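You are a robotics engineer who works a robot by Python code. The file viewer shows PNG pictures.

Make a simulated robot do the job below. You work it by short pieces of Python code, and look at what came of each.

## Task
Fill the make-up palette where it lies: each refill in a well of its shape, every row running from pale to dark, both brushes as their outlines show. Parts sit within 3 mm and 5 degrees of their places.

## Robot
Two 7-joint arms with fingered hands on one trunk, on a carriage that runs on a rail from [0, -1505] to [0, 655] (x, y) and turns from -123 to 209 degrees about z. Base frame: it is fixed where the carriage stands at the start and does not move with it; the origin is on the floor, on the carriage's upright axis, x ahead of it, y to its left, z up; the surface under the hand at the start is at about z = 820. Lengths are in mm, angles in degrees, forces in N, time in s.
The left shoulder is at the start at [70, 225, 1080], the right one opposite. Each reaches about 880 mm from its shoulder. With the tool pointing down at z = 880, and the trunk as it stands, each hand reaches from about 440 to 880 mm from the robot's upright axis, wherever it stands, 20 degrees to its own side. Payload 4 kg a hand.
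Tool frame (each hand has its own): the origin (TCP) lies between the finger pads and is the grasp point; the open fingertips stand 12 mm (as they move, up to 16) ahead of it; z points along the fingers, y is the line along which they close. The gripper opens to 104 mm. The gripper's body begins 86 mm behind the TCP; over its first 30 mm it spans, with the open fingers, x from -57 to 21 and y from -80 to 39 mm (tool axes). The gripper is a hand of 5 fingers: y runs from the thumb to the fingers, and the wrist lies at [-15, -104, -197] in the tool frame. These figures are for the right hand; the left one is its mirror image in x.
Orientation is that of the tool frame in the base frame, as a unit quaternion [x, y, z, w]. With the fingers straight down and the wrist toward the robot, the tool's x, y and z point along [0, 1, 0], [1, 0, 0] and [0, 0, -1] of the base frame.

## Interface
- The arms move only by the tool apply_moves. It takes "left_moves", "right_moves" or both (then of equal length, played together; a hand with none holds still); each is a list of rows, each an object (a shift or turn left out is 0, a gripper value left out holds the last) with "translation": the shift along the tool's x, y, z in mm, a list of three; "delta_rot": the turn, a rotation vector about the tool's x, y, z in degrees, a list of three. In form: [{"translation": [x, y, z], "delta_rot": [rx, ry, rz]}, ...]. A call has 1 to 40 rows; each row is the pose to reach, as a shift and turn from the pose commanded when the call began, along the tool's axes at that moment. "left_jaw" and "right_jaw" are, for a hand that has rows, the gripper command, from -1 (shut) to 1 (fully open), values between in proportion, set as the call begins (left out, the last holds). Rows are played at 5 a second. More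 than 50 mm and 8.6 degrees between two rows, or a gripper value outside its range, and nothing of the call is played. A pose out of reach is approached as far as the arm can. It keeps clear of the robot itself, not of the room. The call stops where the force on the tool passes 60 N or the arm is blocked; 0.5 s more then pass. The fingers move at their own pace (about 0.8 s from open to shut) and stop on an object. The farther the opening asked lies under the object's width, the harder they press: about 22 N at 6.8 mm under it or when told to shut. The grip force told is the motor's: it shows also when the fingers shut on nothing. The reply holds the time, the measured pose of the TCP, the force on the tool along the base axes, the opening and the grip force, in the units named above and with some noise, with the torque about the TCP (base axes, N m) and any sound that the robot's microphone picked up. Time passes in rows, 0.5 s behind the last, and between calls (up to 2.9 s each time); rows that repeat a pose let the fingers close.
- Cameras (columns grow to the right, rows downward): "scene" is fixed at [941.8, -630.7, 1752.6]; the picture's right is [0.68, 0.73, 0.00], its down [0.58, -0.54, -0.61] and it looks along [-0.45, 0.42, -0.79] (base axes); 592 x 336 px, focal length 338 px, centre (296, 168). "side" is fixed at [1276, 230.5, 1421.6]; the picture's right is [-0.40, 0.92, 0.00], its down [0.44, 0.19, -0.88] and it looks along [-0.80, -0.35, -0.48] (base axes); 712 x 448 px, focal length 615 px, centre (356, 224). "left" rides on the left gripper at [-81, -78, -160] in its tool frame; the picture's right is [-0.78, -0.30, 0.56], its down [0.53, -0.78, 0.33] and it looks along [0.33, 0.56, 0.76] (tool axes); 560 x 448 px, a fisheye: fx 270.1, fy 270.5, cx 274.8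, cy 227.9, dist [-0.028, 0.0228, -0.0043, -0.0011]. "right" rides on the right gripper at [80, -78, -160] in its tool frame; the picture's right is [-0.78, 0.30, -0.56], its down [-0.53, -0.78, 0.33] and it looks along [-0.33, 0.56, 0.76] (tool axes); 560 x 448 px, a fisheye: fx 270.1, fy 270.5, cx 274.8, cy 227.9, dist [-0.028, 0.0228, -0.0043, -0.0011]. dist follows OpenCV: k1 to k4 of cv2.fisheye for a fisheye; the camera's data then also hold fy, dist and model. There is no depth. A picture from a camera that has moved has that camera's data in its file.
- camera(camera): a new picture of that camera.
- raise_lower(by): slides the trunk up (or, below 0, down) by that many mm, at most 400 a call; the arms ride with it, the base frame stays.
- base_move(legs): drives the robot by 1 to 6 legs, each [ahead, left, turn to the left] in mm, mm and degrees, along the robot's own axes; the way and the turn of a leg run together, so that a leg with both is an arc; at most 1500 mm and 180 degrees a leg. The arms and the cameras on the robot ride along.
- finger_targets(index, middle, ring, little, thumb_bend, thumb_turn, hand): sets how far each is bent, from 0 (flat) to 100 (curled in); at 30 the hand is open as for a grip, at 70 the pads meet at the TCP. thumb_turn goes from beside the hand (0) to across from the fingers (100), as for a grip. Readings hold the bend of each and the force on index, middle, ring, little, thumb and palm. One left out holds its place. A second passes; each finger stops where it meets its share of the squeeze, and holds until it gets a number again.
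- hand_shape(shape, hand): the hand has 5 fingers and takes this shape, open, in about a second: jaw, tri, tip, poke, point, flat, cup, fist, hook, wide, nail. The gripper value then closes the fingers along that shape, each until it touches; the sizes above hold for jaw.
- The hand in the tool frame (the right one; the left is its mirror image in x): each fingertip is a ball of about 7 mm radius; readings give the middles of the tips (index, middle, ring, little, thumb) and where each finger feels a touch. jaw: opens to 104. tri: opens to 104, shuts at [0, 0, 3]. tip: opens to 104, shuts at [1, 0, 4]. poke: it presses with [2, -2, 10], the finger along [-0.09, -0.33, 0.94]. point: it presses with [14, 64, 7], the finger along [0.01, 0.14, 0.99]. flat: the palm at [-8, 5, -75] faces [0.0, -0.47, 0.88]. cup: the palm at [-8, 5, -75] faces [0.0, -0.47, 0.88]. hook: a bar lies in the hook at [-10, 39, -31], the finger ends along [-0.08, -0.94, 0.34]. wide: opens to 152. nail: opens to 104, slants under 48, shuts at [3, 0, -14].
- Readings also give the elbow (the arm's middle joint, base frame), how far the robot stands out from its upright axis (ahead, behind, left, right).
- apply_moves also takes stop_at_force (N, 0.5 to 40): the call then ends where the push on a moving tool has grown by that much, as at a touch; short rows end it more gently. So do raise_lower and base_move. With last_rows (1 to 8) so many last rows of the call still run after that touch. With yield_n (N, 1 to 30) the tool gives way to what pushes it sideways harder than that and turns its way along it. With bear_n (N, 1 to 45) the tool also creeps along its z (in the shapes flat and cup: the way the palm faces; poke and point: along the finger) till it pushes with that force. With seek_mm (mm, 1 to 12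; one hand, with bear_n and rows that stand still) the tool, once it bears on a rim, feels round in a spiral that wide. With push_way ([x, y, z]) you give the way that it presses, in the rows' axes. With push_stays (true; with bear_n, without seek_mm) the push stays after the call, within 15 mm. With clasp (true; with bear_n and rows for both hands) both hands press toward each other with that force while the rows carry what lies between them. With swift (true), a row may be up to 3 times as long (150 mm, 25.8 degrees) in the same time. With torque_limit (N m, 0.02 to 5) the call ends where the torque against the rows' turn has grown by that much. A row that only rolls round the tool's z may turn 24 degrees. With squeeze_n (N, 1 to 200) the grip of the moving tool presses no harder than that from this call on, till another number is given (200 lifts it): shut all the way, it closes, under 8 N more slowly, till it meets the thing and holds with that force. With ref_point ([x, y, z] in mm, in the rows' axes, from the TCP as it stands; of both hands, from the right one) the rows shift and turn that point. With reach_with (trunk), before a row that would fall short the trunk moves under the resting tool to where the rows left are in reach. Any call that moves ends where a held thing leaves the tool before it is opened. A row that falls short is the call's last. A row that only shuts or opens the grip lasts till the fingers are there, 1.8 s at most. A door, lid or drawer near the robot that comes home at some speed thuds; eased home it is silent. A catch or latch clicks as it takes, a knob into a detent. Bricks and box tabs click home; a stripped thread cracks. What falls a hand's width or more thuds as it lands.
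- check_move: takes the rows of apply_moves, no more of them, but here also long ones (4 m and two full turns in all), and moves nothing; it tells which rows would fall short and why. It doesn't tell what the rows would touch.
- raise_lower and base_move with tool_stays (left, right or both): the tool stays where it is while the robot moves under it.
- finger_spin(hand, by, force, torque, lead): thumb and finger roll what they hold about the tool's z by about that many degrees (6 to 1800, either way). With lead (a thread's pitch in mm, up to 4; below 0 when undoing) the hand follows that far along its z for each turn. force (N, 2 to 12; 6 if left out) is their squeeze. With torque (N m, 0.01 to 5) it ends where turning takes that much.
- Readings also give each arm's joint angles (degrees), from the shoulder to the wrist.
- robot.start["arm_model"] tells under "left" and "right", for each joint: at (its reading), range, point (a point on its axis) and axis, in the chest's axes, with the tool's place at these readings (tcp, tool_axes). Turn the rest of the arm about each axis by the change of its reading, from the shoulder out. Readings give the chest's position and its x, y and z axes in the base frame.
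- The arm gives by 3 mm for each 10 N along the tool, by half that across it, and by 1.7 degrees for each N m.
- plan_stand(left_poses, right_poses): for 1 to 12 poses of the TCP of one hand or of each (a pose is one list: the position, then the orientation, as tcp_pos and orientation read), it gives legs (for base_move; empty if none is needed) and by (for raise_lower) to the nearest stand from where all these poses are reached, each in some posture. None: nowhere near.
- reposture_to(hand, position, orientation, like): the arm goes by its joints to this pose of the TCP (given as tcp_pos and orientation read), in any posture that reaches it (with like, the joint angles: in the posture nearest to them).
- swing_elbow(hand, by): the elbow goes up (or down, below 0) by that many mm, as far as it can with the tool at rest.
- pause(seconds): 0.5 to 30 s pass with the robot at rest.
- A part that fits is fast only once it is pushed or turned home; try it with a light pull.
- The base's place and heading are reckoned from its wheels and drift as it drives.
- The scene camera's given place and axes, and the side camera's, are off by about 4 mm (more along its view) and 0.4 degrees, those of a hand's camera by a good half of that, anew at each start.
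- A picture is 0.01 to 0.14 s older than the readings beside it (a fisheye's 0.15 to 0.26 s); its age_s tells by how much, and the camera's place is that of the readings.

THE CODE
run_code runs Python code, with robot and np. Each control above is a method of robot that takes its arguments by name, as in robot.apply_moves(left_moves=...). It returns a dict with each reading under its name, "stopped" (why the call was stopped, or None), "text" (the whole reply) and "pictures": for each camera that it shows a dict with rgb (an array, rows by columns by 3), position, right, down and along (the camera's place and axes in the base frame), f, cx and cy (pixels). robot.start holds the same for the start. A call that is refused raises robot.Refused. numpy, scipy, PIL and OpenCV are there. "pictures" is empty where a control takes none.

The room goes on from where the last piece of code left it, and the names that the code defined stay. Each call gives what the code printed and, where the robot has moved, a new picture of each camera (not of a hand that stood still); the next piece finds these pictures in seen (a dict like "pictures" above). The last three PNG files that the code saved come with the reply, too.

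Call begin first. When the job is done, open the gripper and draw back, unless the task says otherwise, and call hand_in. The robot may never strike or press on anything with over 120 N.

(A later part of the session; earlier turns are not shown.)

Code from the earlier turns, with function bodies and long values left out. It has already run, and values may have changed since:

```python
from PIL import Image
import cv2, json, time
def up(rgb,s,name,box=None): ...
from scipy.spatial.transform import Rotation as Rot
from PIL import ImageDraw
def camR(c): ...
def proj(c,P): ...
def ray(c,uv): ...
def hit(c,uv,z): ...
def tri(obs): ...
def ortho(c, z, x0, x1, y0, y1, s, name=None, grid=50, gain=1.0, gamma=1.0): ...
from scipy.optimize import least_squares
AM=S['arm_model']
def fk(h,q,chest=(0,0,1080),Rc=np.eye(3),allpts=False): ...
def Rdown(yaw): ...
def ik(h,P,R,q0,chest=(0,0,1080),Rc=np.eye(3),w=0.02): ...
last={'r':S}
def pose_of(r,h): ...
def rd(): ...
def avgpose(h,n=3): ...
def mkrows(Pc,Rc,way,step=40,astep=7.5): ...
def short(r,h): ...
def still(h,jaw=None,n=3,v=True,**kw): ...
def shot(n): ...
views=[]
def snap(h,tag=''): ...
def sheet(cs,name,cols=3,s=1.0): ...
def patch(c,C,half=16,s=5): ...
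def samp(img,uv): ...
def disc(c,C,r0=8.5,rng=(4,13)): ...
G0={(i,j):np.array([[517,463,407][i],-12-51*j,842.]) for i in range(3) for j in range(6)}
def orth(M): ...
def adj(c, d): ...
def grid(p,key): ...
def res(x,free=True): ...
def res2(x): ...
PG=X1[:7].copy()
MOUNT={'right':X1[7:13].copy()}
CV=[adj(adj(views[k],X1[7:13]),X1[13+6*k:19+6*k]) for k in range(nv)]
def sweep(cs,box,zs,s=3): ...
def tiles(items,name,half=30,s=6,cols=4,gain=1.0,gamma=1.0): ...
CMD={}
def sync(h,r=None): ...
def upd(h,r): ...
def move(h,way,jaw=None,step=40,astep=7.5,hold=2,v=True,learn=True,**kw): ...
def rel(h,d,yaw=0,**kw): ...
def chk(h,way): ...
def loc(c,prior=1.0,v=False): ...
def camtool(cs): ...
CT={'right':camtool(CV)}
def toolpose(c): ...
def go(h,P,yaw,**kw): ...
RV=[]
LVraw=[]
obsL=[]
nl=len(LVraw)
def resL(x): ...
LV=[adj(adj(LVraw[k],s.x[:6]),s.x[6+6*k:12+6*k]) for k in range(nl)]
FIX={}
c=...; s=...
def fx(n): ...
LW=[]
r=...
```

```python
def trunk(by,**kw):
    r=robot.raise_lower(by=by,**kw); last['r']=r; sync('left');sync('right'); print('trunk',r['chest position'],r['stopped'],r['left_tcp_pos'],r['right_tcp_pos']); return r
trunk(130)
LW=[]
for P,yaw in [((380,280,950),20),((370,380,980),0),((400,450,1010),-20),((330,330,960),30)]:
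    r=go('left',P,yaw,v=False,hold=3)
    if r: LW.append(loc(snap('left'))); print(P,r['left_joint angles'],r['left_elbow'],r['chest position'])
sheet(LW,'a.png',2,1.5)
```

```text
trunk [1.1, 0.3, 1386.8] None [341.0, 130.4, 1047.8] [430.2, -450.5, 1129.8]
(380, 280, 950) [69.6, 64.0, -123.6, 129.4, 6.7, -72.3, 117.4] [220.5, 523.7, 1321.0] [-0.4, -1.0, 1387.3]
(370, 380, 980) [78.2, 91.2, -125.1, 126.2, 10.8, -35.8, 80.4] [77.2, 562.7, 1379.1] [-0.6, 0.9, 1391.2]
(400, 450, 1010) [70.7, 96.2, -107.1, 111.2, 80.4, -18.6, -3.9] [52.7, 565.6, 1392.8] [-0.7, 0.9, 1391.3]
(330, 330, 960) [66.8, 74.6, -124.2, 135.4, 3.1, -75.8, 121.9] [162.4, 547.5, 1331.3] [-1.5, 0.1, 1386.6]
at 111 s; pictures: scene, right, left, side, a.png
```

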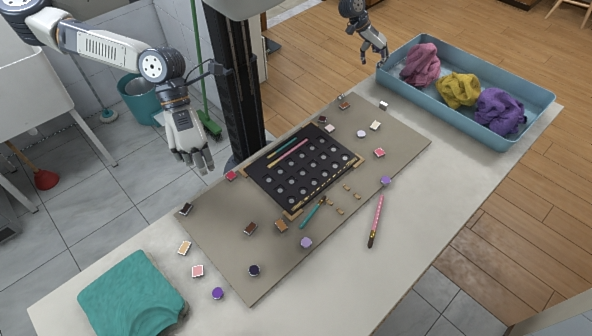

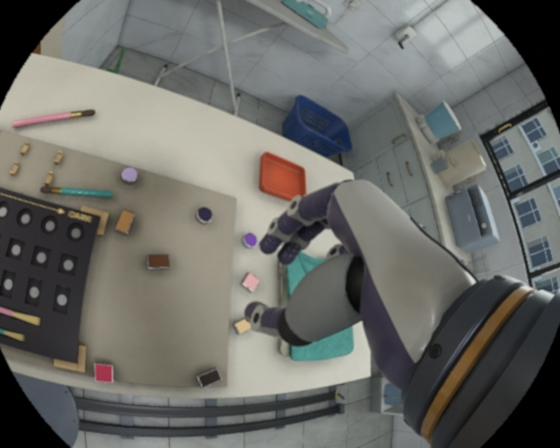

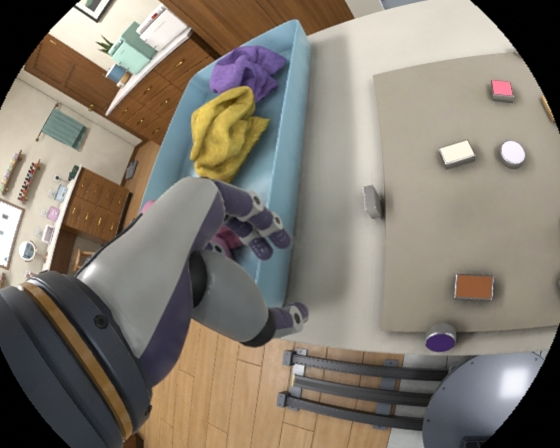

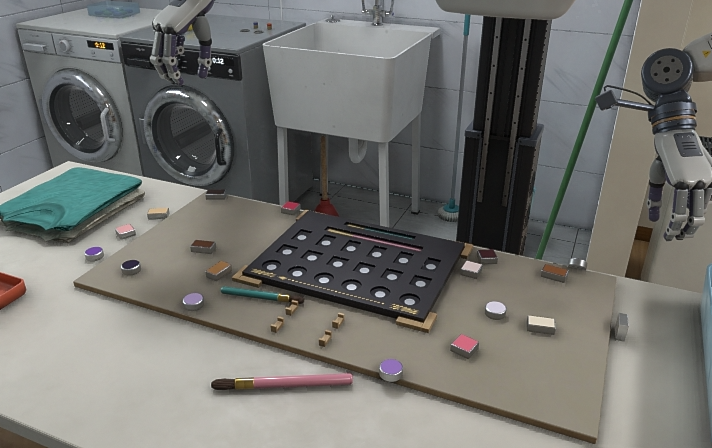

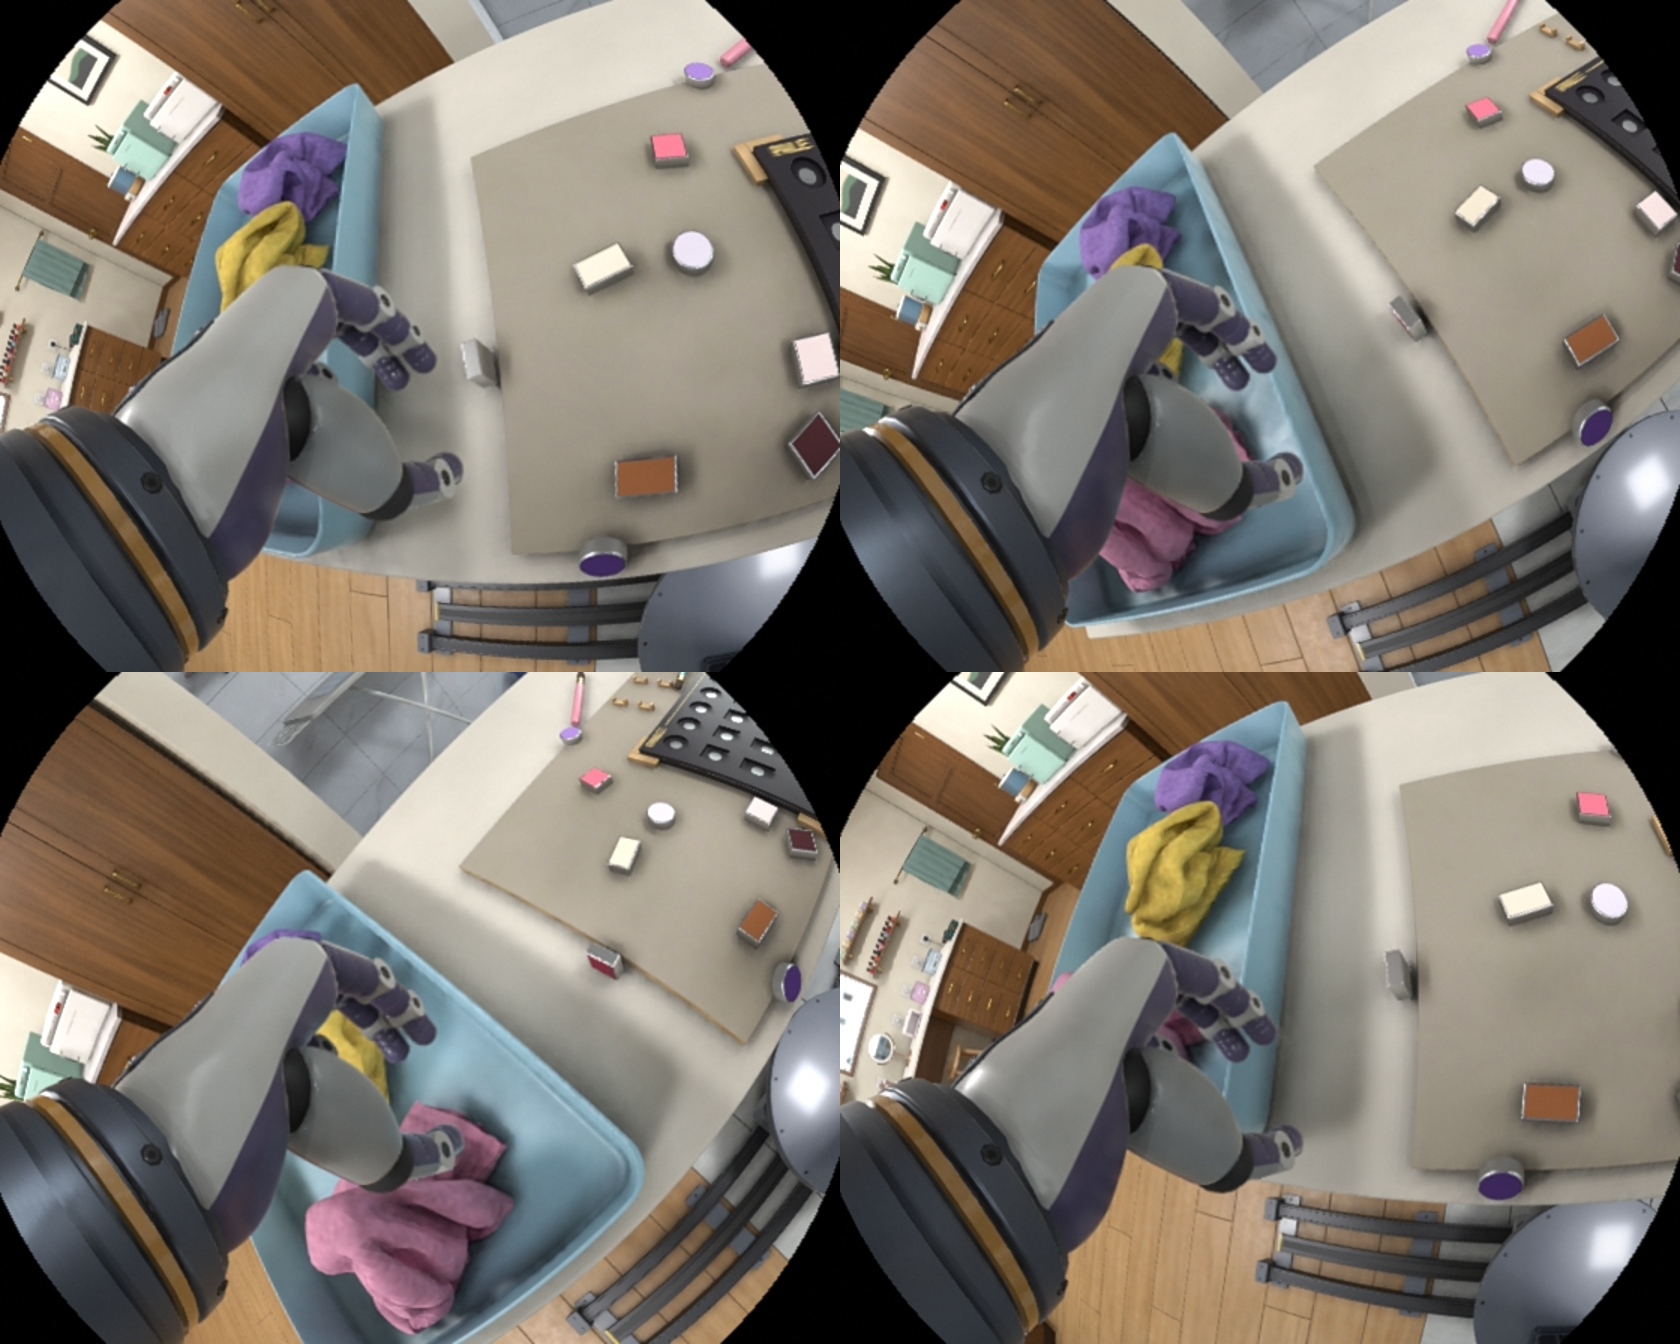

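```python
def prof(c,C,u,w,rs,ws,ch=None):
    img=np.asarray(c['rgb']).astype(np.float32)
    P=np.array(C)+rs[:,None,None]*np.array(u)+ws[None,:,None]*np.array(w)
    return samp(img,proj(c,P)).mean(1)
th=np.radians(PG[3]); EX=np.array([np.cos(th),np.sin(th),0]); EY=np.array([-np.sin(th),np.cos(th),0])
allv=[loc(v) for v in views[:22]]+LV[1:5]
for row,hx,hy in [(0,16.3,16.3),(1,15.4,15.4),(2,20.4,12.4)]:
    for nm,u,w,hh in [('+x',EX,EY,hx),('-x',-EX,EY,hx),('+y',EY,EX,hy),('-y',-EY,EX,hy)]:
        es=[]
        for c in allv:
            for j in range(6):
                C=grid(PG,(row,j))+[0,0,5.0]
                d=C-c['position']; sl=(d@u)/-d[2]
                if sl<0.35 or sl>0.8 : continue   # wall facing the camera
                if disc(c,grid(PG,(row,j))) is None: continue
                rs=np.arange(hh-1.5,hh+1.5,0.05); p=prof(c,C,u,w,rs,np.linspace(-1,1,9)*(2 if row==0 else 8)).mean(1)
                g=np.gradient(cv2.GaussianBlur(p[None],(0,0),4)[0]); 
                if g.max()>0.15: es.append(rs[np.argmax(g)])
        print(row,nm,len(es),np.median(es) if es else None,np.std(es) if es else None)
tiles([(LV[k],(490,188,845)) for k in [5,6,7]]+[(LW[0],(490,188,845))]+[(LV[k],(481,118,845)) for k in [0,5,6,7]]+[(LV[k],(381,53,845)) for k in [2,4,5,7]],'a.png',gain=0.9,gamma=1.5)
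tiles([(LV[7],(330,70,845)),(LW[0],(337,186,845)),(RV[1],(612,-490,845)),(RV[2],(612,-490,845)),(RV[2],(585,-580,837)),(RV[3],(585,-580,837)),(RV[2],(497,-588,837)),(RV[3],(497,-588,837)),(RV[3],(320,-520,845)),(RV[4],(320,-520,845)),(RV[5],(308,-340,845)),(RV[2],(417,-580,837))],'b.png')
```

```text
0 +x 100 15.900000000000016 0.22098585927611156
0 -x 0 None None
0 +y 32 15.800000000000015 0.1422390016618177
0 -y 23 15.900000000000016 0.5307910421576372
1 +x 10 15.22500000000002 0.14282856857085902
1 -x 0 None None
1 +y 32 14.975000000000016 0.1373578810989764
1 -y 14 15.000000000000016 0.18766149507742624
2 +x 0 None None
2 -x 2 19.975000000000016 0.025000000000000355
2 +y 17 12.000000000000016 0.08422247684280326
2 -y 25 12.100000000000017 0.15740393895961022
at 111 s; pictures: a.png, b.png
```

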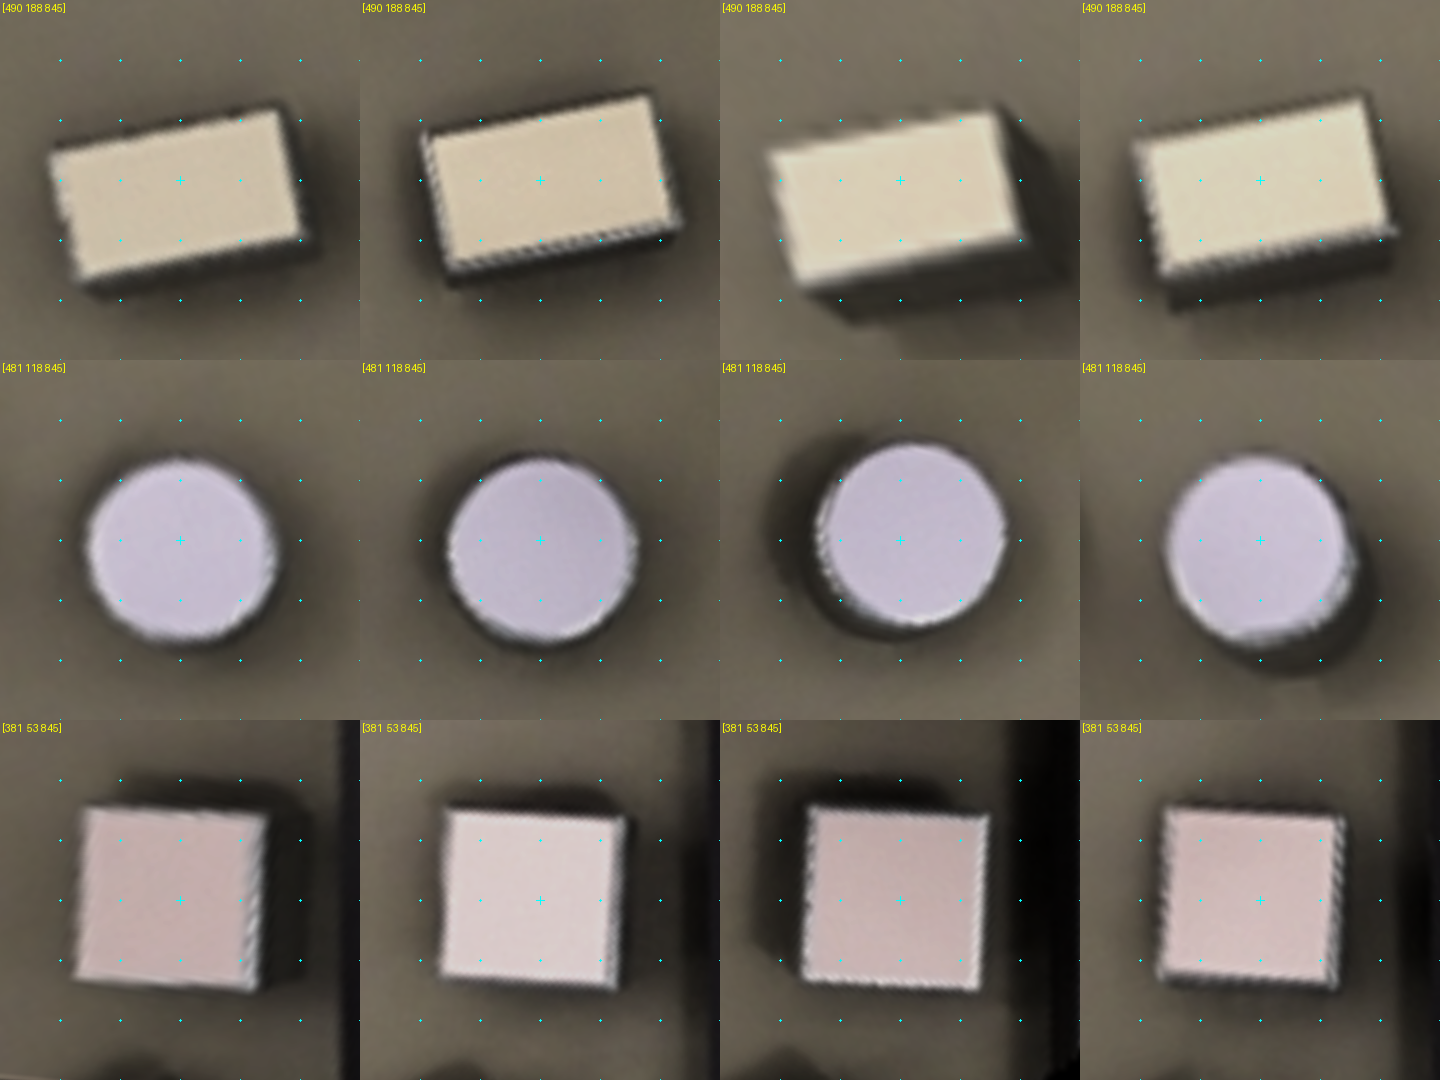

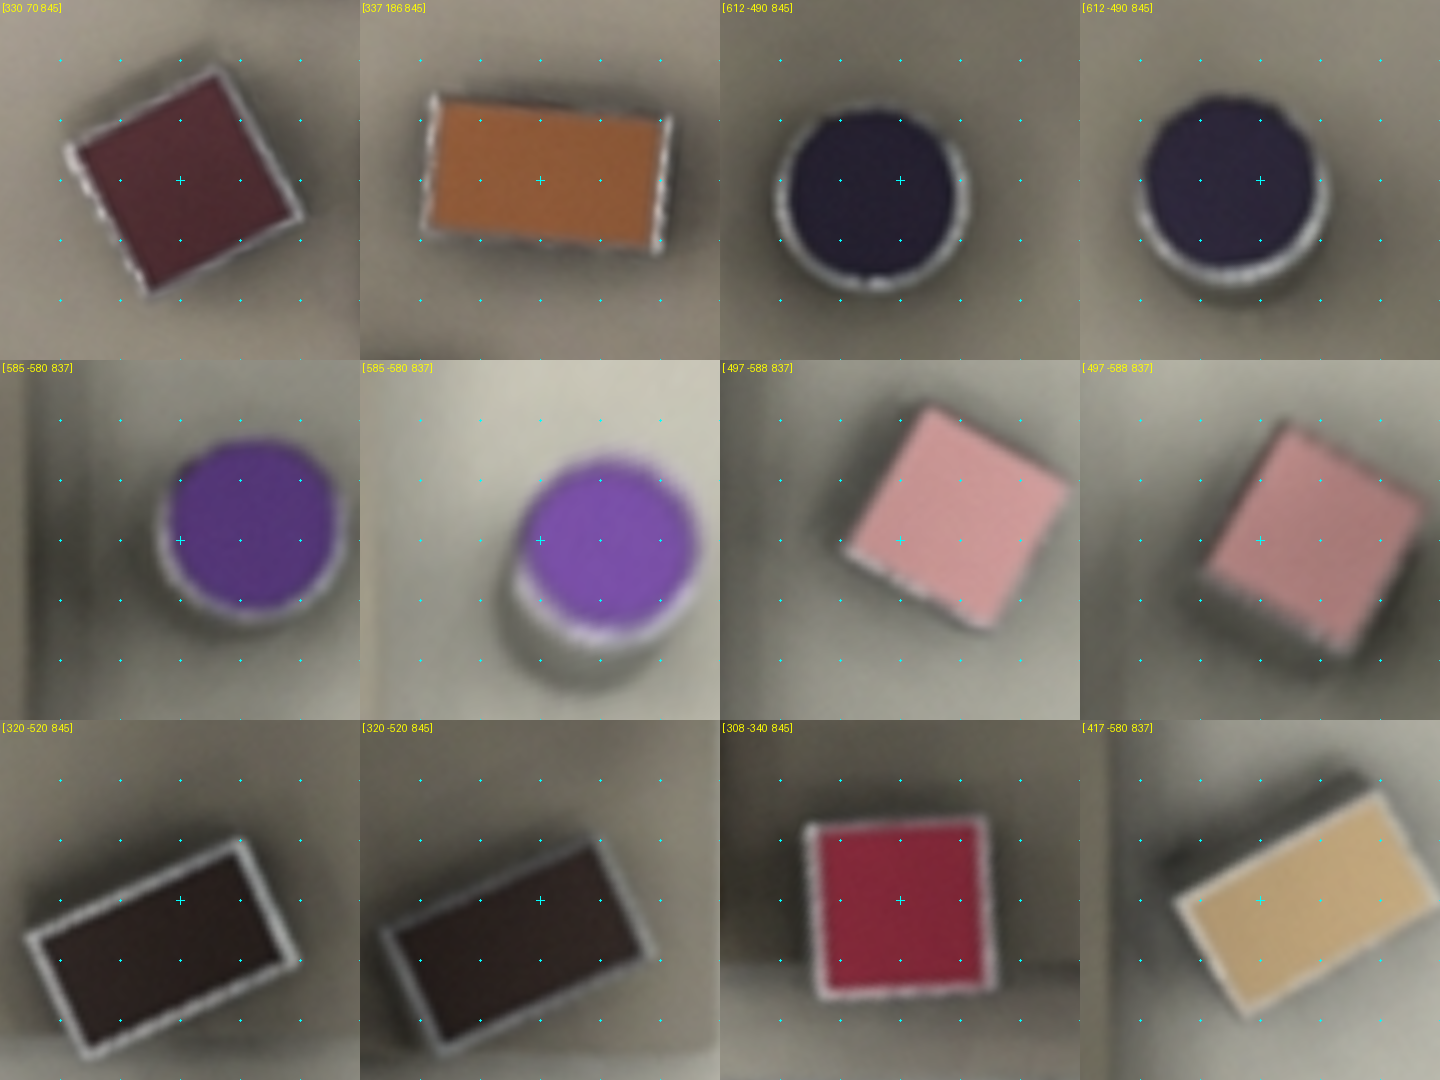

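```python
DIM={'round':(14.2,14.2),'square':(13.2,13.2),'rect':(18.2,10.2)}
def outline(kind,dim=None,n=14):
    a,b=dim or DIM[kind]
    if kind=='round':
        an=np.linspace(0,2*np.pi,4*n,endpoint=False); N=np.stack([np.cos(an),np.sin(an),0*an],-1); return N*a,N
    t=np.linspace(-0.8,0.8,n); Ps=[];Ns=[]
    for sg in (1,-1):
        Ps+=[(sg*a,v*b,0) for v in t]; Ns+=[(sg,0,0)]*n
        Ps+=[(v*a,sg*b,0) for v in t]; Ns+=[(0,sg,0)]*n
    return np.array(Ps,float),np.array(Ns,float)
def Rz(a): return Rot.from_euler('z',a,degrees=True).as_matrix()
def edges(c,kind,C,Rm,rng=3.0,dim=None):
    img=np.asarray(c['rgb']).astype(np.float32); Pl,Nl=outline(kind,dim)
    Pw=C+Pl@Rm.T; Nw=Nl@Rm.T
    col=np.median(samp(img,proj(c,C+0.5*Pl@Rm.T)),0)
    rs=np.arange(-rng-1.5,rng+1.5,0.1); v=samp(img,proj(c,Pw[:,None]+rs[None,:,None]*Nw[:,None]))
    # distance from the powder colour, in chroma mostly
    L=v.mean(-1,keepdims=True); cl=col.mean(); ch=(v-L); cc=col-cl; nc=np.linalg.norm(cc)
    if nc>18: f=(ch@cc)/nc**2; thr=0.5
    else: f=None
    out=[]
    for i in range(len(Pw)):
        if f is not None:
            g=cv2.GaussianBlur(f[i][None],(0,0),2)[0]; ins=g[:8].mean(); o=g[-15:].mean()
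            if ins<0.7 or ins-o<0.4: continue
            d=-np.gradient(cv2.GaussianBlur(g[None],(0,0),3)[0])
        else:
            g=cv2.GaussianBlur(L[i,:,0][None],(0,0),3)[0]
            if abs(g[:8].mean()-cl)>0.2*cl+8: continue
            d=np.gradient(g)*(1 if cl<100 else -1)
            if d.max()<0.6: continue
        k=15+np.argmax(d[15:-15])
        if k in (15,len(d)-16): continue
        out.append((i,proj(c,Pw[i]+rs[k]*Nw[i])))
    return out,col
def fitface(cs,kind,C,yaw=0,freez=False,R0m=None,rngs=(5,3,2),tilt=False,v=False,freesize=True):
    Pl,Nl=outline(kind); x=np.r_[np.array(C,float),0,0,0,0]; R0m=Rz(yaw) if R0m is None else R0m; C0=np.array(C,float)
    Rm=lambda x:Rot.from_rotvec(np.radians([x[5],x[6],0])).as_matrix()@R0m@Rz(x[3])
    for rng in rngs:
        E=[edges(c,kind,x[:3],Rm(x),rng)[0] for c in cs]
        def f(x):
            R=Rm(x); out=[]
            for c,e in zip(cs,E):
                if not e: continue
                I=[i for i,_ in e]; d=ray(c,np.array([u for _,u in e])); n=R[:,2]
                t=((x[:3]-c['position'])@n)/(d@n); Q=(c['position']+d*t[:,None]-x[:3])@R
                out+=list((np.hypot(Q[:,0],Q[:,1])-DIM[kind][0] if kind=='round' else ((Q-Pl[I])*Nl[I]).sum(1))-x[4])
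            return np.r_[np.array(out)/0.25,(x[2]-C0[2])*(0.05 if freez else 300),x[3]*(100 if kind=='round' else 0.001),x[4]*(1 if freesize else 300),x[5:7]*(0.05 if tilt else 300)]
        s=least_squares(f,x,loss='soft_l1'); x=s.x
    R=Rm(x)
    o=dict(C=x[:3].copy(),yaw=np.degrees(np.arctan2(R[1,0],R[0,0])),R=R,grow=x[4],n=[len(e) for e in E],rms=np.sqrt(np.mean(s.fun[:-5]**2))*0.25,E=E,kind=kind)
    if v: print(kind,o['C'],'yaw %.1f grow %.2f rms %.2f'%(o['yaw'],o['grow'],o['rms']),o['n'],x[5:7] if tilt else '')
    return o
fitface([CV[k] for k in [1,7,8,9,10]]+[RV[5]],'rect',(558,-341,845),-8,freez=True,v=True)
fitface([CV[k] for k in [4,8,10]]+[RV[5]],'rect',(503,-412,845),-79,freez=True,v=True)
fitface([CV[k] for k in [0,2,3]]+[LV[k] for k in [0,5,7]],'square',(582,98,845),-15,freez=True,v=True)
fitface([CV[k] for k in [0]]+[LV[k] for k in [0,1,2,4,5,7]],'square',(381,53,845),-2,freez=True,v=True)
fitface([CV[k] for k in [1,5,6,7,8,9,10]]+[LV[2]],'round',(650,-324,845),0,freez=True,v=True)
fitface([CV[k] for k in [0,1,2,3,5]]+[LV[k] for k in [0,3,5]],'round',(668,15,845),0,freez=True,v=True,tilt=True)
fitface([RV[k] for k in [1,2,3,4,5]]+[CV[8],CV[10]],'square',(498,-596,838),-30,freez=True,v=True)
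fitface([RV[k] for k in [2,3,4,5]]+[CV[8]],'round',(586,-591,838),-30,freez=True,v=True)
```

```text
rect [ 558.11 -339.73  846.73] yaw -7.6 grow 0.20 rms 0.43 [56, 56, 56, 56, 56, 56] 
rect [ 503.46 -411.98  846.73] yaw -77.6 grow -0.46 rms 0.47 [56, 55, 56, 56] 
square [580.72  96.23 846.19] yaw -14.6 grow 0.42 rms 0.43 [56, 55, 56, 56, 56, 56] 
square [381.37  53.89 845.34] yaw -2.7 grow 1.16 rms 0.46 [52, 46, 52, 45, 53, 52, 51] 
round [ 649.08 -324.7   846.22] yaw 0.0 grow 0.59 rms 0.58 [8, 51, 55, 55, 56, 56, 55, 55] 
round [669.08  17.55 846.1 ] yaw -0.0 grow 0.22 rms 0.54 [56, 56, 56, 56, 56, 56, 56, 56] [ 0.05 -0.27]
square [ 500.8  -598.35  834.69] yaw -30.1 grow 0.25 rms 0.76 [56, 56, 43, 54, 38, 47, 53] 
round [ 588.26 -592.84  834.4 ] yaw -30.0 grow 0.10 rms 0.79 [56, 38, 55, 33, 54]
at 111 s; pictures: none, as the robot has not moved
```

```python
def J(op): return op/52.0-1+0.01
def overlay(c,o,name=None,half=36,s=8,extra=None):
    C=o['C']; im=Image.fromarray(ortho(c,C[2],C[0]-half,C[0]+half,C[1]-half,C[1]+half,s)); D=ImageDraw.Draw(im)
    px=lambda P:((C[1]+half-P[1])*s,(C[0]+half-P[0])*s)
    Pl,_=outline(o['kind'])
    for p in C+Pl@o['R'].T:
        u,v=px(hit(c,proj(c,p),C[2])); D.ellipse([u-1,v-1,u+1,v+1],fill=(0,255,0))
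    if extra is not None:
        for p in extra:
            u,v=px(hit(c,proj(c,p),C[2])); D.ellipse([u-2,v-2,u+2,v+2],fill=(255,255,0))
    if name: im.save(name)
    return im
def row(ims,name):
    I=Image.new('RGB',(sum(i.width for i in ims),max(i.height for i in ims))); x=0
    for i in ims: I.paste(i,(x,0)); x+=i.width
    I.save(name)
def zoom(c,P,half=45,s=6):
    u,v=proj(c,np.array(P,float)); return Image.fromarray(c['rgb']).crop((int(u-half),int(v-half),int(u+half),int(v+half))).resize((int(2*half*s),)*2,Image.BICUBIC)
def tyaw(R): return np.degrees(np.arctan2(R[1,1],R[0,1]))
o=fitface([RV[5],CV[10]],'square',(307,-340,846.4),2,v=True)
r=go('right',(380,-360,940),0,jaw=J(42))
print(chk('right',[((307,-340,880),Rdown(2)),((307,-340,846),Rdown(2))]))
r=go('right',(307,-340,875),2,hold=3); print(r['right_joint angles'],r['right_fingertips'])
c=loc(snap('right'),v=True); o=fitface([c],'square',o['C'],o['yaw'],v=True); P,R=toolpose(c); print(P,tyaw(R))
overlay(c,o,'a.png')
```

```text
square [ 306.93 -340.1   846.4 ] yaw 2.7 grow -0.07 rms 0.32 [56, 56] 
right t 115.3 stop: None pos [381.8, -357.5, 942.4] q [0.706, 0.708, 0.001, -0.001] F [0.0, -0.5, -0.3] [0.29, 0.14, -0.34] open 40.5 grip 0.1 ff [0.0, 0.0, 0.0, 0.0, 0.0, 0.1] chest 1387.2
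    ["right joints allow a turn about the tool's z of: [10.0, -20.0]"]
every row is in reach
right t 116.6 stop: None pos [307.6, -340.5, 876.0] q [0.694, 0.719, 0.002, -0.001] F [0.2, 1.3, 0.3] [0.07, 0.6, 0.13] open 40.5 grip 0.0 ff [0.0, 0.0, 0.0, 0.0, 0.0, 0.0] chest 1388.2
    ["right joints allow a turn about the tool's z of: [0.0, -30.0]"]
[-41.4, 40.0, 1.7, 119.3, -163.5, 38.4, -155.1] [[8.6, 28.1, 4.2], [-9.7, 27.9, 4.0], [-24.8, -7.4, -55.4], [-36.2, -7.9, -61.6], [-0.4, -29.3, 3.3]]
loc 12 [ 1.01  0.15 -0.45 -0.03 -0.01 -0.02] 0.036640381540424365
square [ 306.74 -340.05  846.4 ] yaw 2.5 grow 0.24 rms 0.18 [56] 
[ 306.41 -341.72  876.31] 2.01794027881295
at 117 s; pictures: scene, right, side, a.png
```

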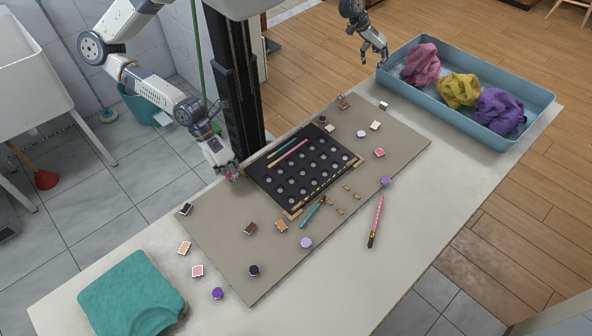

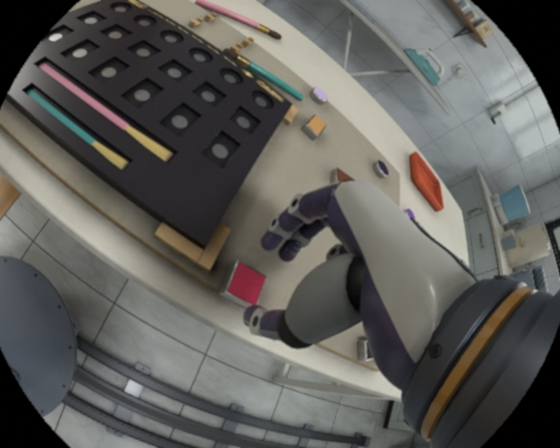

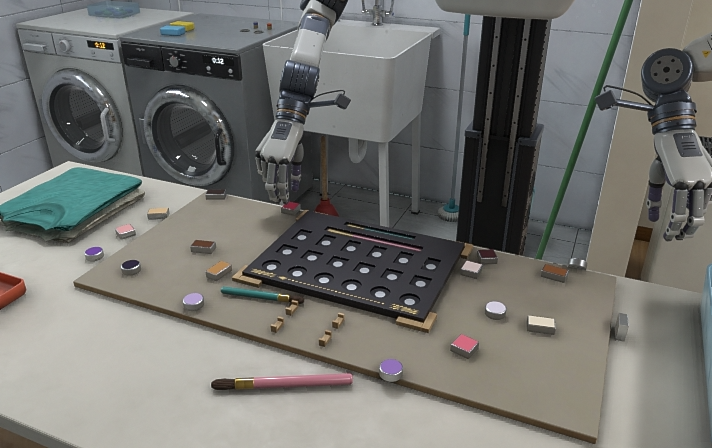

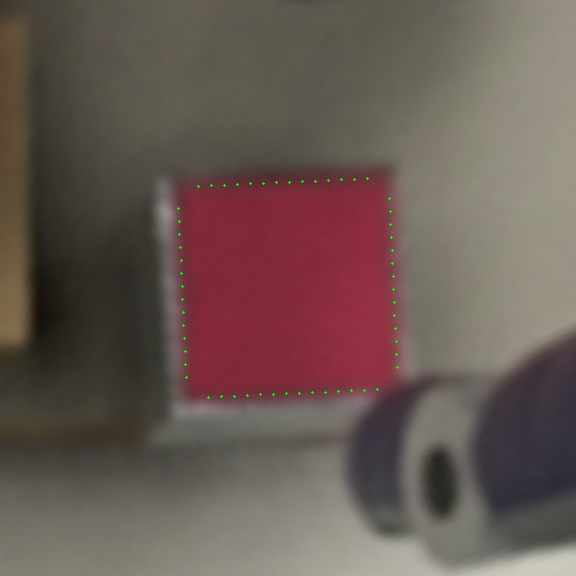

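```python
h='right'
def look(h,v=False):
    c=loc(snap(h),v=v); P,R=toolpose(c); return c,P,R
def nudge(h,Pnow,Rnow,Pt,Rt,**kw):
    # move by the difference between seen and wanted pose
    Pc,Rc=CMD[h]; return move(h,[(Pc+np.array(Pt)-Pnow,Rt@Rnow.T@Rc)],learn=False,**kw)
nudge(h,P,R,(o['C'][0]+0.5,o['C'][1],860),Rdown(o['yaw']),step=8,v=False)
c,P,R=look(h); print(P)
r=nudge(h,P,R,(o['C'][0]+0.5,o['C'][1],847.3),Rdown(o['yaw']),step=4,stop_at_force=2.5)
c,P,R=look(h,True); o=fitface([c],'square',o['C'],o['yaw'],v=True); print(P,tyaw(R),R.T@(o['C']-P))
row([overlay(c,o),zoom(c,P,48)],'a.png')
```

```text
[ 307.49 -339.07  859.76]
right t 119.5 stop: None pos [307.2, -339.5, 847.1] q [0.693, 0.721, 0.0, 0.001] F [-0.2, -0.7, 0.1] [0.31, -0.39, 0.36] open 40.5 grip 0.1 ff [0.0, 0.0, 0.1, 0.0, 0.0, 0.1] chest 1388.6
    ["right joints allow a turn about the tool's z of: [0.0, -30.0]"]
loc 10 [ 0.34  0.99  0.63 -0.11 -0.03  0.01] 0.03370223312001796
square [ 306.93 -340.13  846.4 ] yaw 3.1 grow 0.26 rms 0.13 [56] 
[ 307.83 -339.96  846.62] 2.302673035136764 [-0.13 -0.91  0.22]
at 120 s; pictures: scene, right, side, a.png
```

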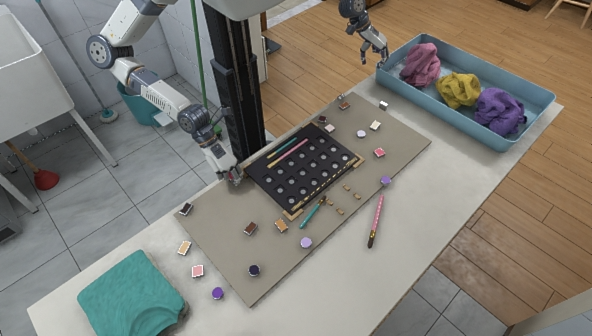

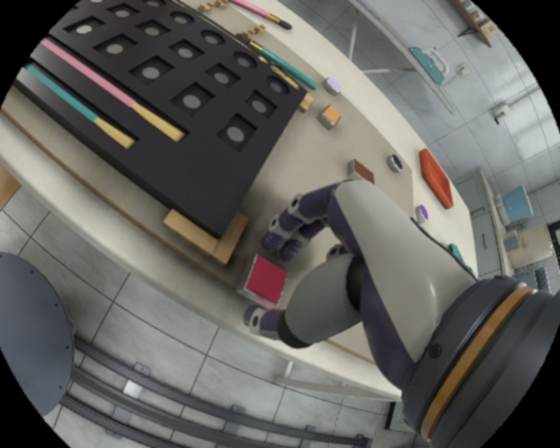

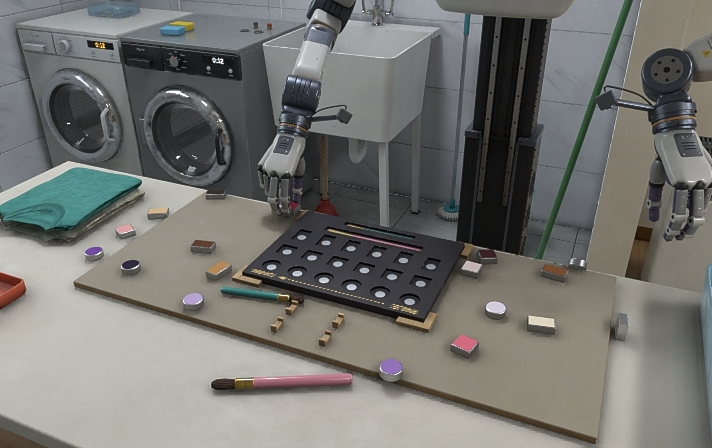

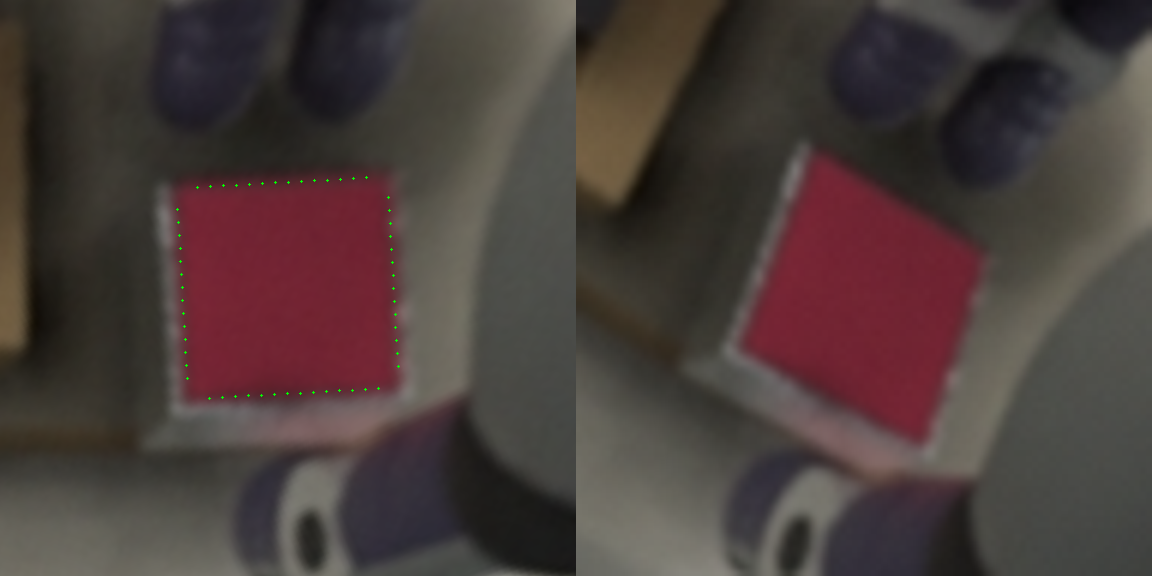

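```python
r=still(h,-1,n=8,squeeze_n=7); print(r['right_fingertips'])
c1,P,R=look(h,True); o1=fitface([c1],'square',o['C'],o['yaw'],v=True); print(P,tyaw(R),R.T@(o1['C']-P)); inh=R.T@(o1['C']-P)
r=rel(h,(0,0,25),step=8,hold=3); print(r['right_fingertips'])
c2,P,R=look(h,True); o2=fitface([c2],'square',P+R@inh,o1['yaw'],v=True); print(P,tyaw(R),R.T@(o2['C']-P))
fitface([c2],'square',P+R@inh,o1['yaw'],v=True,tilt=True)
row([overlay(c1,o1),overlay(c2,o2),zoom(c2,P,48)],'a.png')
```

```text
right t 121.9 stop: None pos [307.1, -339.5, 847.3] q [0.693, 0.721, 0.0, 0.001] F [-0.2, -0.3, -0.3] [-0.01, -0.13, 0.06] open 26.1 grip 7.2 ff [3.2, 3.1, 0.0, 0.0, 6.2, 0.1] chest 1388.6
    ["right joints allow a turn about the tool's z of: [0.0, -30.0]"]
[[9.0, 21.7, 3.8], [-9.0, 20.8, 4.4], [-24.9, -5.8, -65.5], [-37.2, -5.8, -70.1], [-0.4, -19.9, 1.9]]
loc 9 [ 0.23  1.31  0.56 -0.06 -0.01 -0.02] 0.03667016475773038
square [ 309.3  -340.11  846.4 ] yaw 3.0 grow 0.24 rms 0.18 [56] 
[ 307.67 -339.93  846.78] 2.3259909902240494 [-0.25  1.62  0.38]
right t 123.5 stop: None pos [307.2, -340.6, 870.8] q [0.693, 0.721, 0.0, 0.001] F [-0.3, -0.9, -0.5] [0.09, 0.25, 0.05] open 25.8 grip 7.3 ff [2.8, 3.4, 0.0, 0.1, 6.2, 0.0] chest 1388.6
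    ["right joints allow a turn about the tool's z of: [10.0, -30.0]"]
[[7.9, 20.6, 3.6], [-9.0, 20.8, 4.4], [-25.0, -5.8, -64.6], [-37.2, -5.8, -70.1], [-0.6, -19.5, 3.1]]
loc 10 [ 1.88 -0.24 -0.7   0.04  0.    0.  ] 0.03580124442119339
square [ 308.18 -340.93  871.31] yaw 2.2 grow 0.31 rms 0.15 [56] 
[ 306.86 -340.67  871.69] 2.3105901354188334 [-0.3   1.31  0.38]
square [ 308.21 -340.91  871.31] yaw 1.9 grow 0.38 rms 0.16 [56] [0.28 0.9 ]
at 124 s; pictures: scene, right, side, a.png
```

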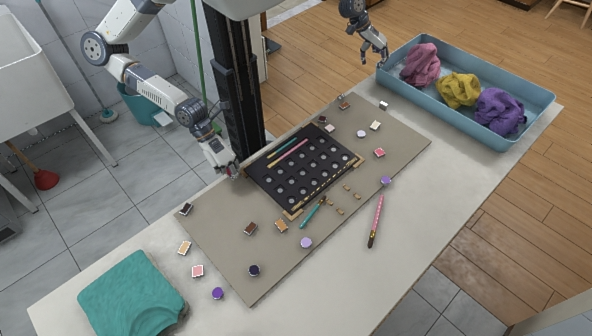

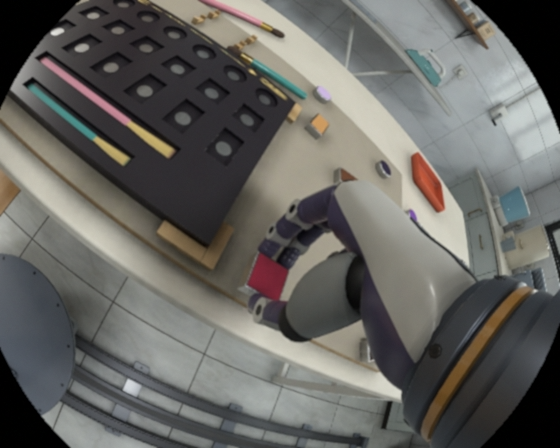

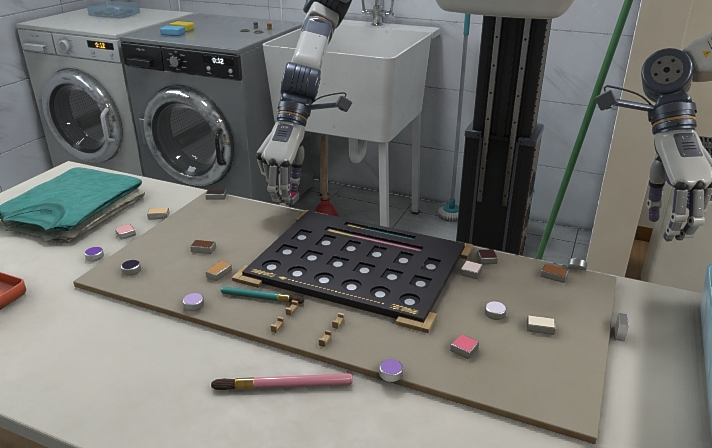

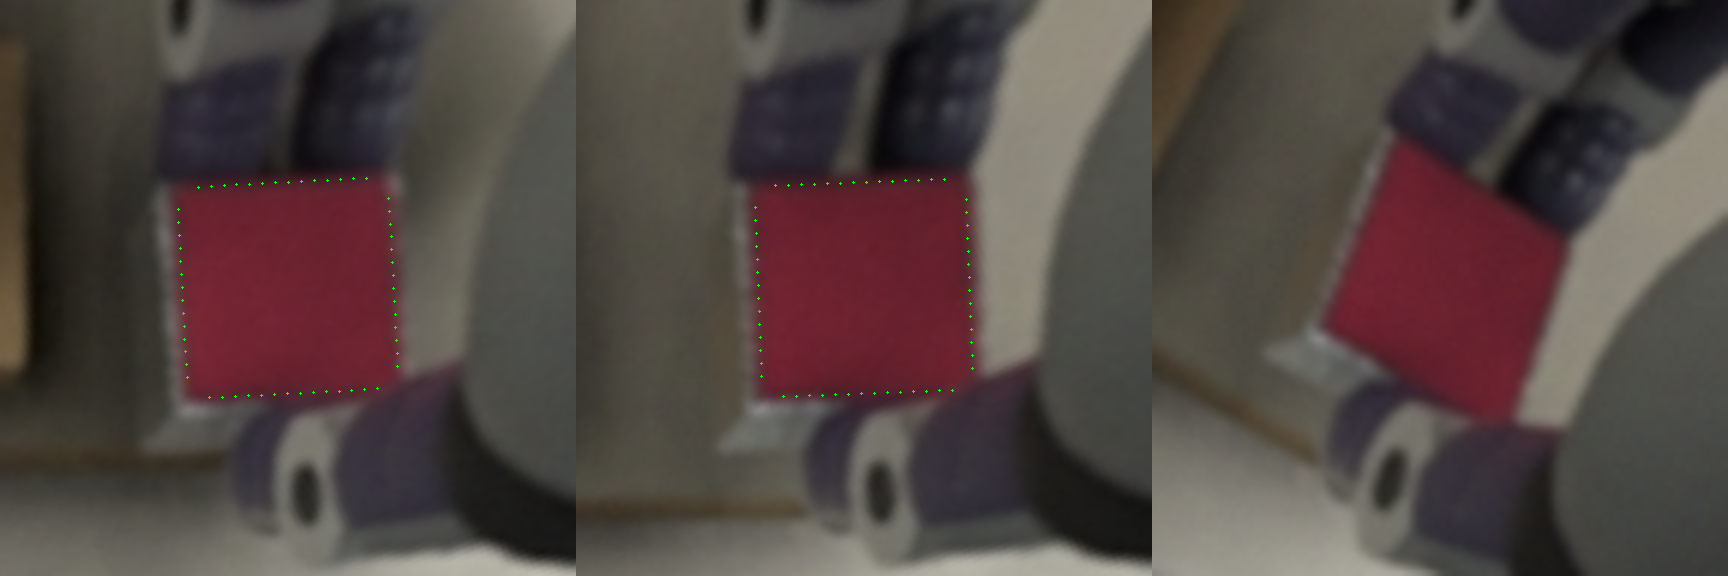

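```python
HELD={}
def held(h,v=False):
    H=HELD[h]; c,P,R=look(h); o=fitface([c],H['kind'],P+R@H['inh'],tyaw(R)+H['dyaw'],rngs=(3,2,1.5))
    H['inh']=R.T@(o['C']-P); H['dyaw']=0 if H['kind']=='round' else o['yaw']-tyaw(R); o['c']=c;o['P']=P;o['Rt']=R
    if v: print(' held',o['C'],'yaw %.1f'%o['yaw'],'inh',H['inh'],'dyaw %.1f'%H['dyaw'],'grow %.2f rms %.2f'%(o['grow'],o['rms']),o['n'],'discs',c['n'])
    return o
HELD[h]=dict(kind='square',inh=R.T@(o2['C']-P),dyaw=o2['yaw']-tyaw(R))
W=grid(PG,(1,3)); print(W)
rel(h,(0,0,25),v=False,hold=0)
r=go(h,(W[0]-1.3,W[1],885),0,hold=3); print(r['right_joint angles'])
def servo(h,W,ztop,wyaw,n=4,tol=0.3,step=8):
    for i in range(n):
        o=held(h); kind=HELD[h]['kind']
        e=np.array([W[0],W[1],ztop])-o['C']
        per={'square':90,'rect':180}.get(kind); dy=0 if per is None else (wyaw-o['yaw']+per/2)%per-per/2
        print('  servo err',e,'dyaw %.1f'%dy,'discs',o['c']['n'],'rms %.2f'%o['rms'])
        if (np.hypot(*e[:2])<tol and abs(e[2])<1.2 and abs(dy)<0.6) or i==n-1: break
        Rt=Rdown(tyaw(o['Rt'])+dy); Pt=np.array([W[0],W[1],ztop])-Rt@HELD[h]['inh']
        nudge(h,o['P'],o['Rt'],Pt,Rt,step=step,hold=2,v=False)
    return o
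o=servo(h,W,865,PG[3],n=5)
s_=fx('side'); 
row([overlay(o['c'],o),zoom(o['c'],o['P'],48),zoom(s_,o['C'],32,9)],'a.png')
```

```text
[ 462.37 -160.35  843.49]
NOT MOVED (np.float64(461.06513068090885), np.float64(-160.35389506283573), 885) 0 right hand would fall short: row 1 (row 1: joint 5, 7 at its end (1 is at the shoulder); short by 173.0 mm and 2.0 degrees; another posture of the arm reaches the last pose; with reach_with the robot looks for a place from which the rows are in reach)
Traceback (most recent call last):
  File "code22", line 11, in <module>
    r=go(h,(W[0]-1.3,W[1],885),0,hold=3); print(r['right_joint angles'])
                                                ~^^^^^^^^^^^^^^^^^^^^^^
TypeError: 'NoneType' object is not subscriptable
at 124 s; pictures: scene, right, side
```

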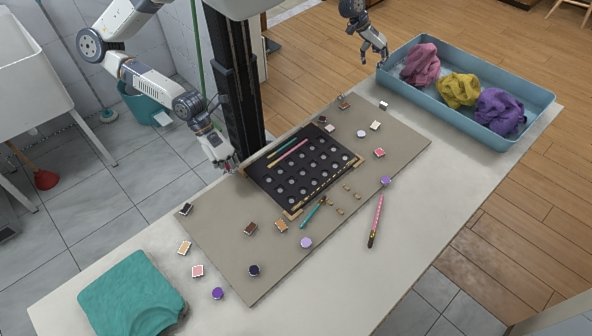

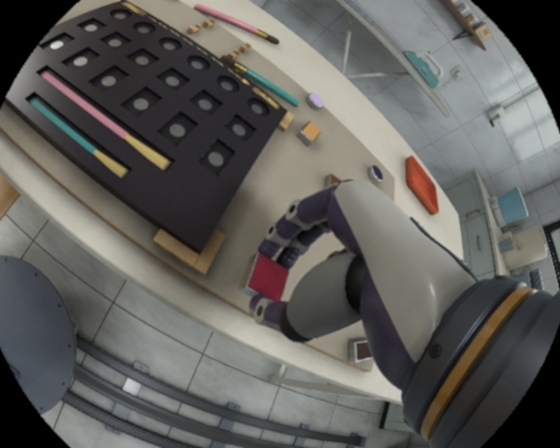

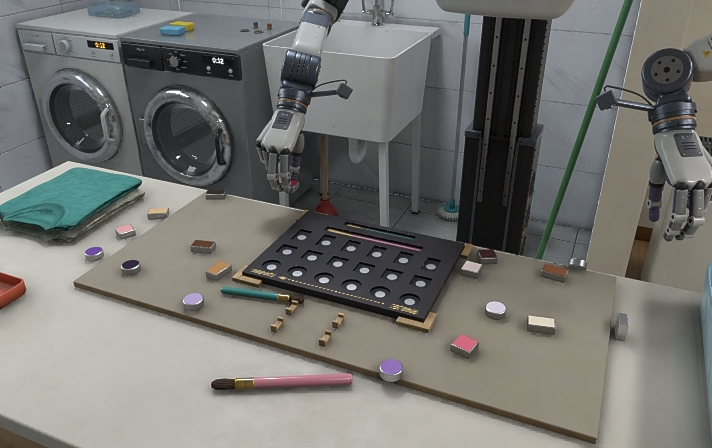

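```python
def bestq(h,P,R,cz,seeds,cy=0):
    rg=np.array(AM[h]['range']); best=None
    for q0 in seeds:
        def f(q):
            p,r=fk(h,q,(0,cy,cz)); m=np.minimum(q-rg[:,0],rg[:,1]-q)
            return np.r_[p-P,np.degrees(Rot.from_matrix(r@R.T).as_rotvec())*3,0.5*np.exp(-m/15)]
        s=least_squares(f,np.clip(q0,rg[:,0]+1,rg[:,1]-1),bounds=(rg[:,0],rg[:,1]),max_nfev=40)
        e=np.linalg.norm(s.fun[:6]); m=np.min(np.minimum(s.x-rg[:,0],rg[:,1]-s.x))
        sc=m if e<1 else -e
        if best is None or sc>best[0]: best=(sc,s.x)
    return best
seedsR=[np.array([80,60,-100,120,-135,65,-105.]),np.array([85,40,-110,118,-110,105,-10.])]
t=time.time()
pts=[((462,-10,860),0),((462,-260,860),0),((516,-10,860),0),((406,-10,860),-90),((406,-260,860),-90),((363,-135,860),0),((331,-135,860),0),((318,-516,847),24),((417,-590,835),30),((588,-593,835),0),((650,-325,847),0),((503,-412,847),12),((558,-340,847),-98),((590,-250,840),10),((730,-100,830),25)]
for cz in [1150,1230,1310,1390]:
    print(cz,[round(bestq('right',np.array(P),Rdown(y),cz,seedsR)[0]) for P,y in pts])
print(time.time()-t, last['r']['right_joint angles'],last['r']['right_elbow'])
```

```text
1150 [23, 12, 32, 14, 17, -15, -34, 22, 22, -20, 41, 14, 18, 36, 15]
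1230 [20, 10, 23, 15, 18, 2, 0, 28, 12, -21, 35, 24, 21, 27, 12]
1310 [12, 0, 16, 17, 21, -8, -12, 21, -2, 1, 31, 30, 28, 18, -2]
1390 [7, -10, 10, 18, 25, -19, -23, 22, 14, -5, 29, 26, 34, 13, -22]
20.328237771987915 [-42.9, 39.8, 4.3, 123.3, -162.3, 41.8, -156.4] [-92.1, -444.3, 1183.8]
at 124 s; pictures: none, as the robot has not moved
```

```python
r=go('left',(520,280,1040),0); print(r['left_joint angles'])
r=go('right',(400,-400,930),-20); print(r['right_joint angles'],r['right_elbow'])
r=robot.swing_elbow(hand='right',by=150); last['r']=r; short(r,'right'); print(r['right_joint angles'],r['right_elbow'])
```

```text
resync left [0.5 1.5 4.6] [ 0.08  0.08 -0.  ]
left t 126.0 stop: None pos [520.5, 281.5, 1044.6] q [0.707, 0.707, 0.0, -0.001] F [0.6, 0.3, 0.7] [0.46, -0.43, 0.26] open 41.3 grip 0.0 ff [0.1, 0.0, 0.1, 0.1, 0.1, 0.1] chest 1387.2
    ["left joints allow a turn about the tool's z of: [30.0, -120.0]"]
[88.3, 64.0, -115.6, 116.1, 36.8, -50.5, 76.8]
NOT MOVED (400, -400, 930) -20 right hand would fall short: row 1 (row 1: joint 5 at its end (1 is at the shoulder); short by 11.0 mm and 2.0 degrees; another posture of the arm reaches the last pose; with reach_with the robot looks for a place from which the rows are in reach)
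Traceback (most recent call last):
  File "code24", line 3, in <module>
    r=go('right',(400,-400,930),-20); print(r['right_joint angles'],r['right_elbow'])
                                            ~^^^^^^^^^^^^^^^^^^^^^^
TypeError: 'NoneType' object is not subscriptable
at 126 s; pictures: scene, left, side
```

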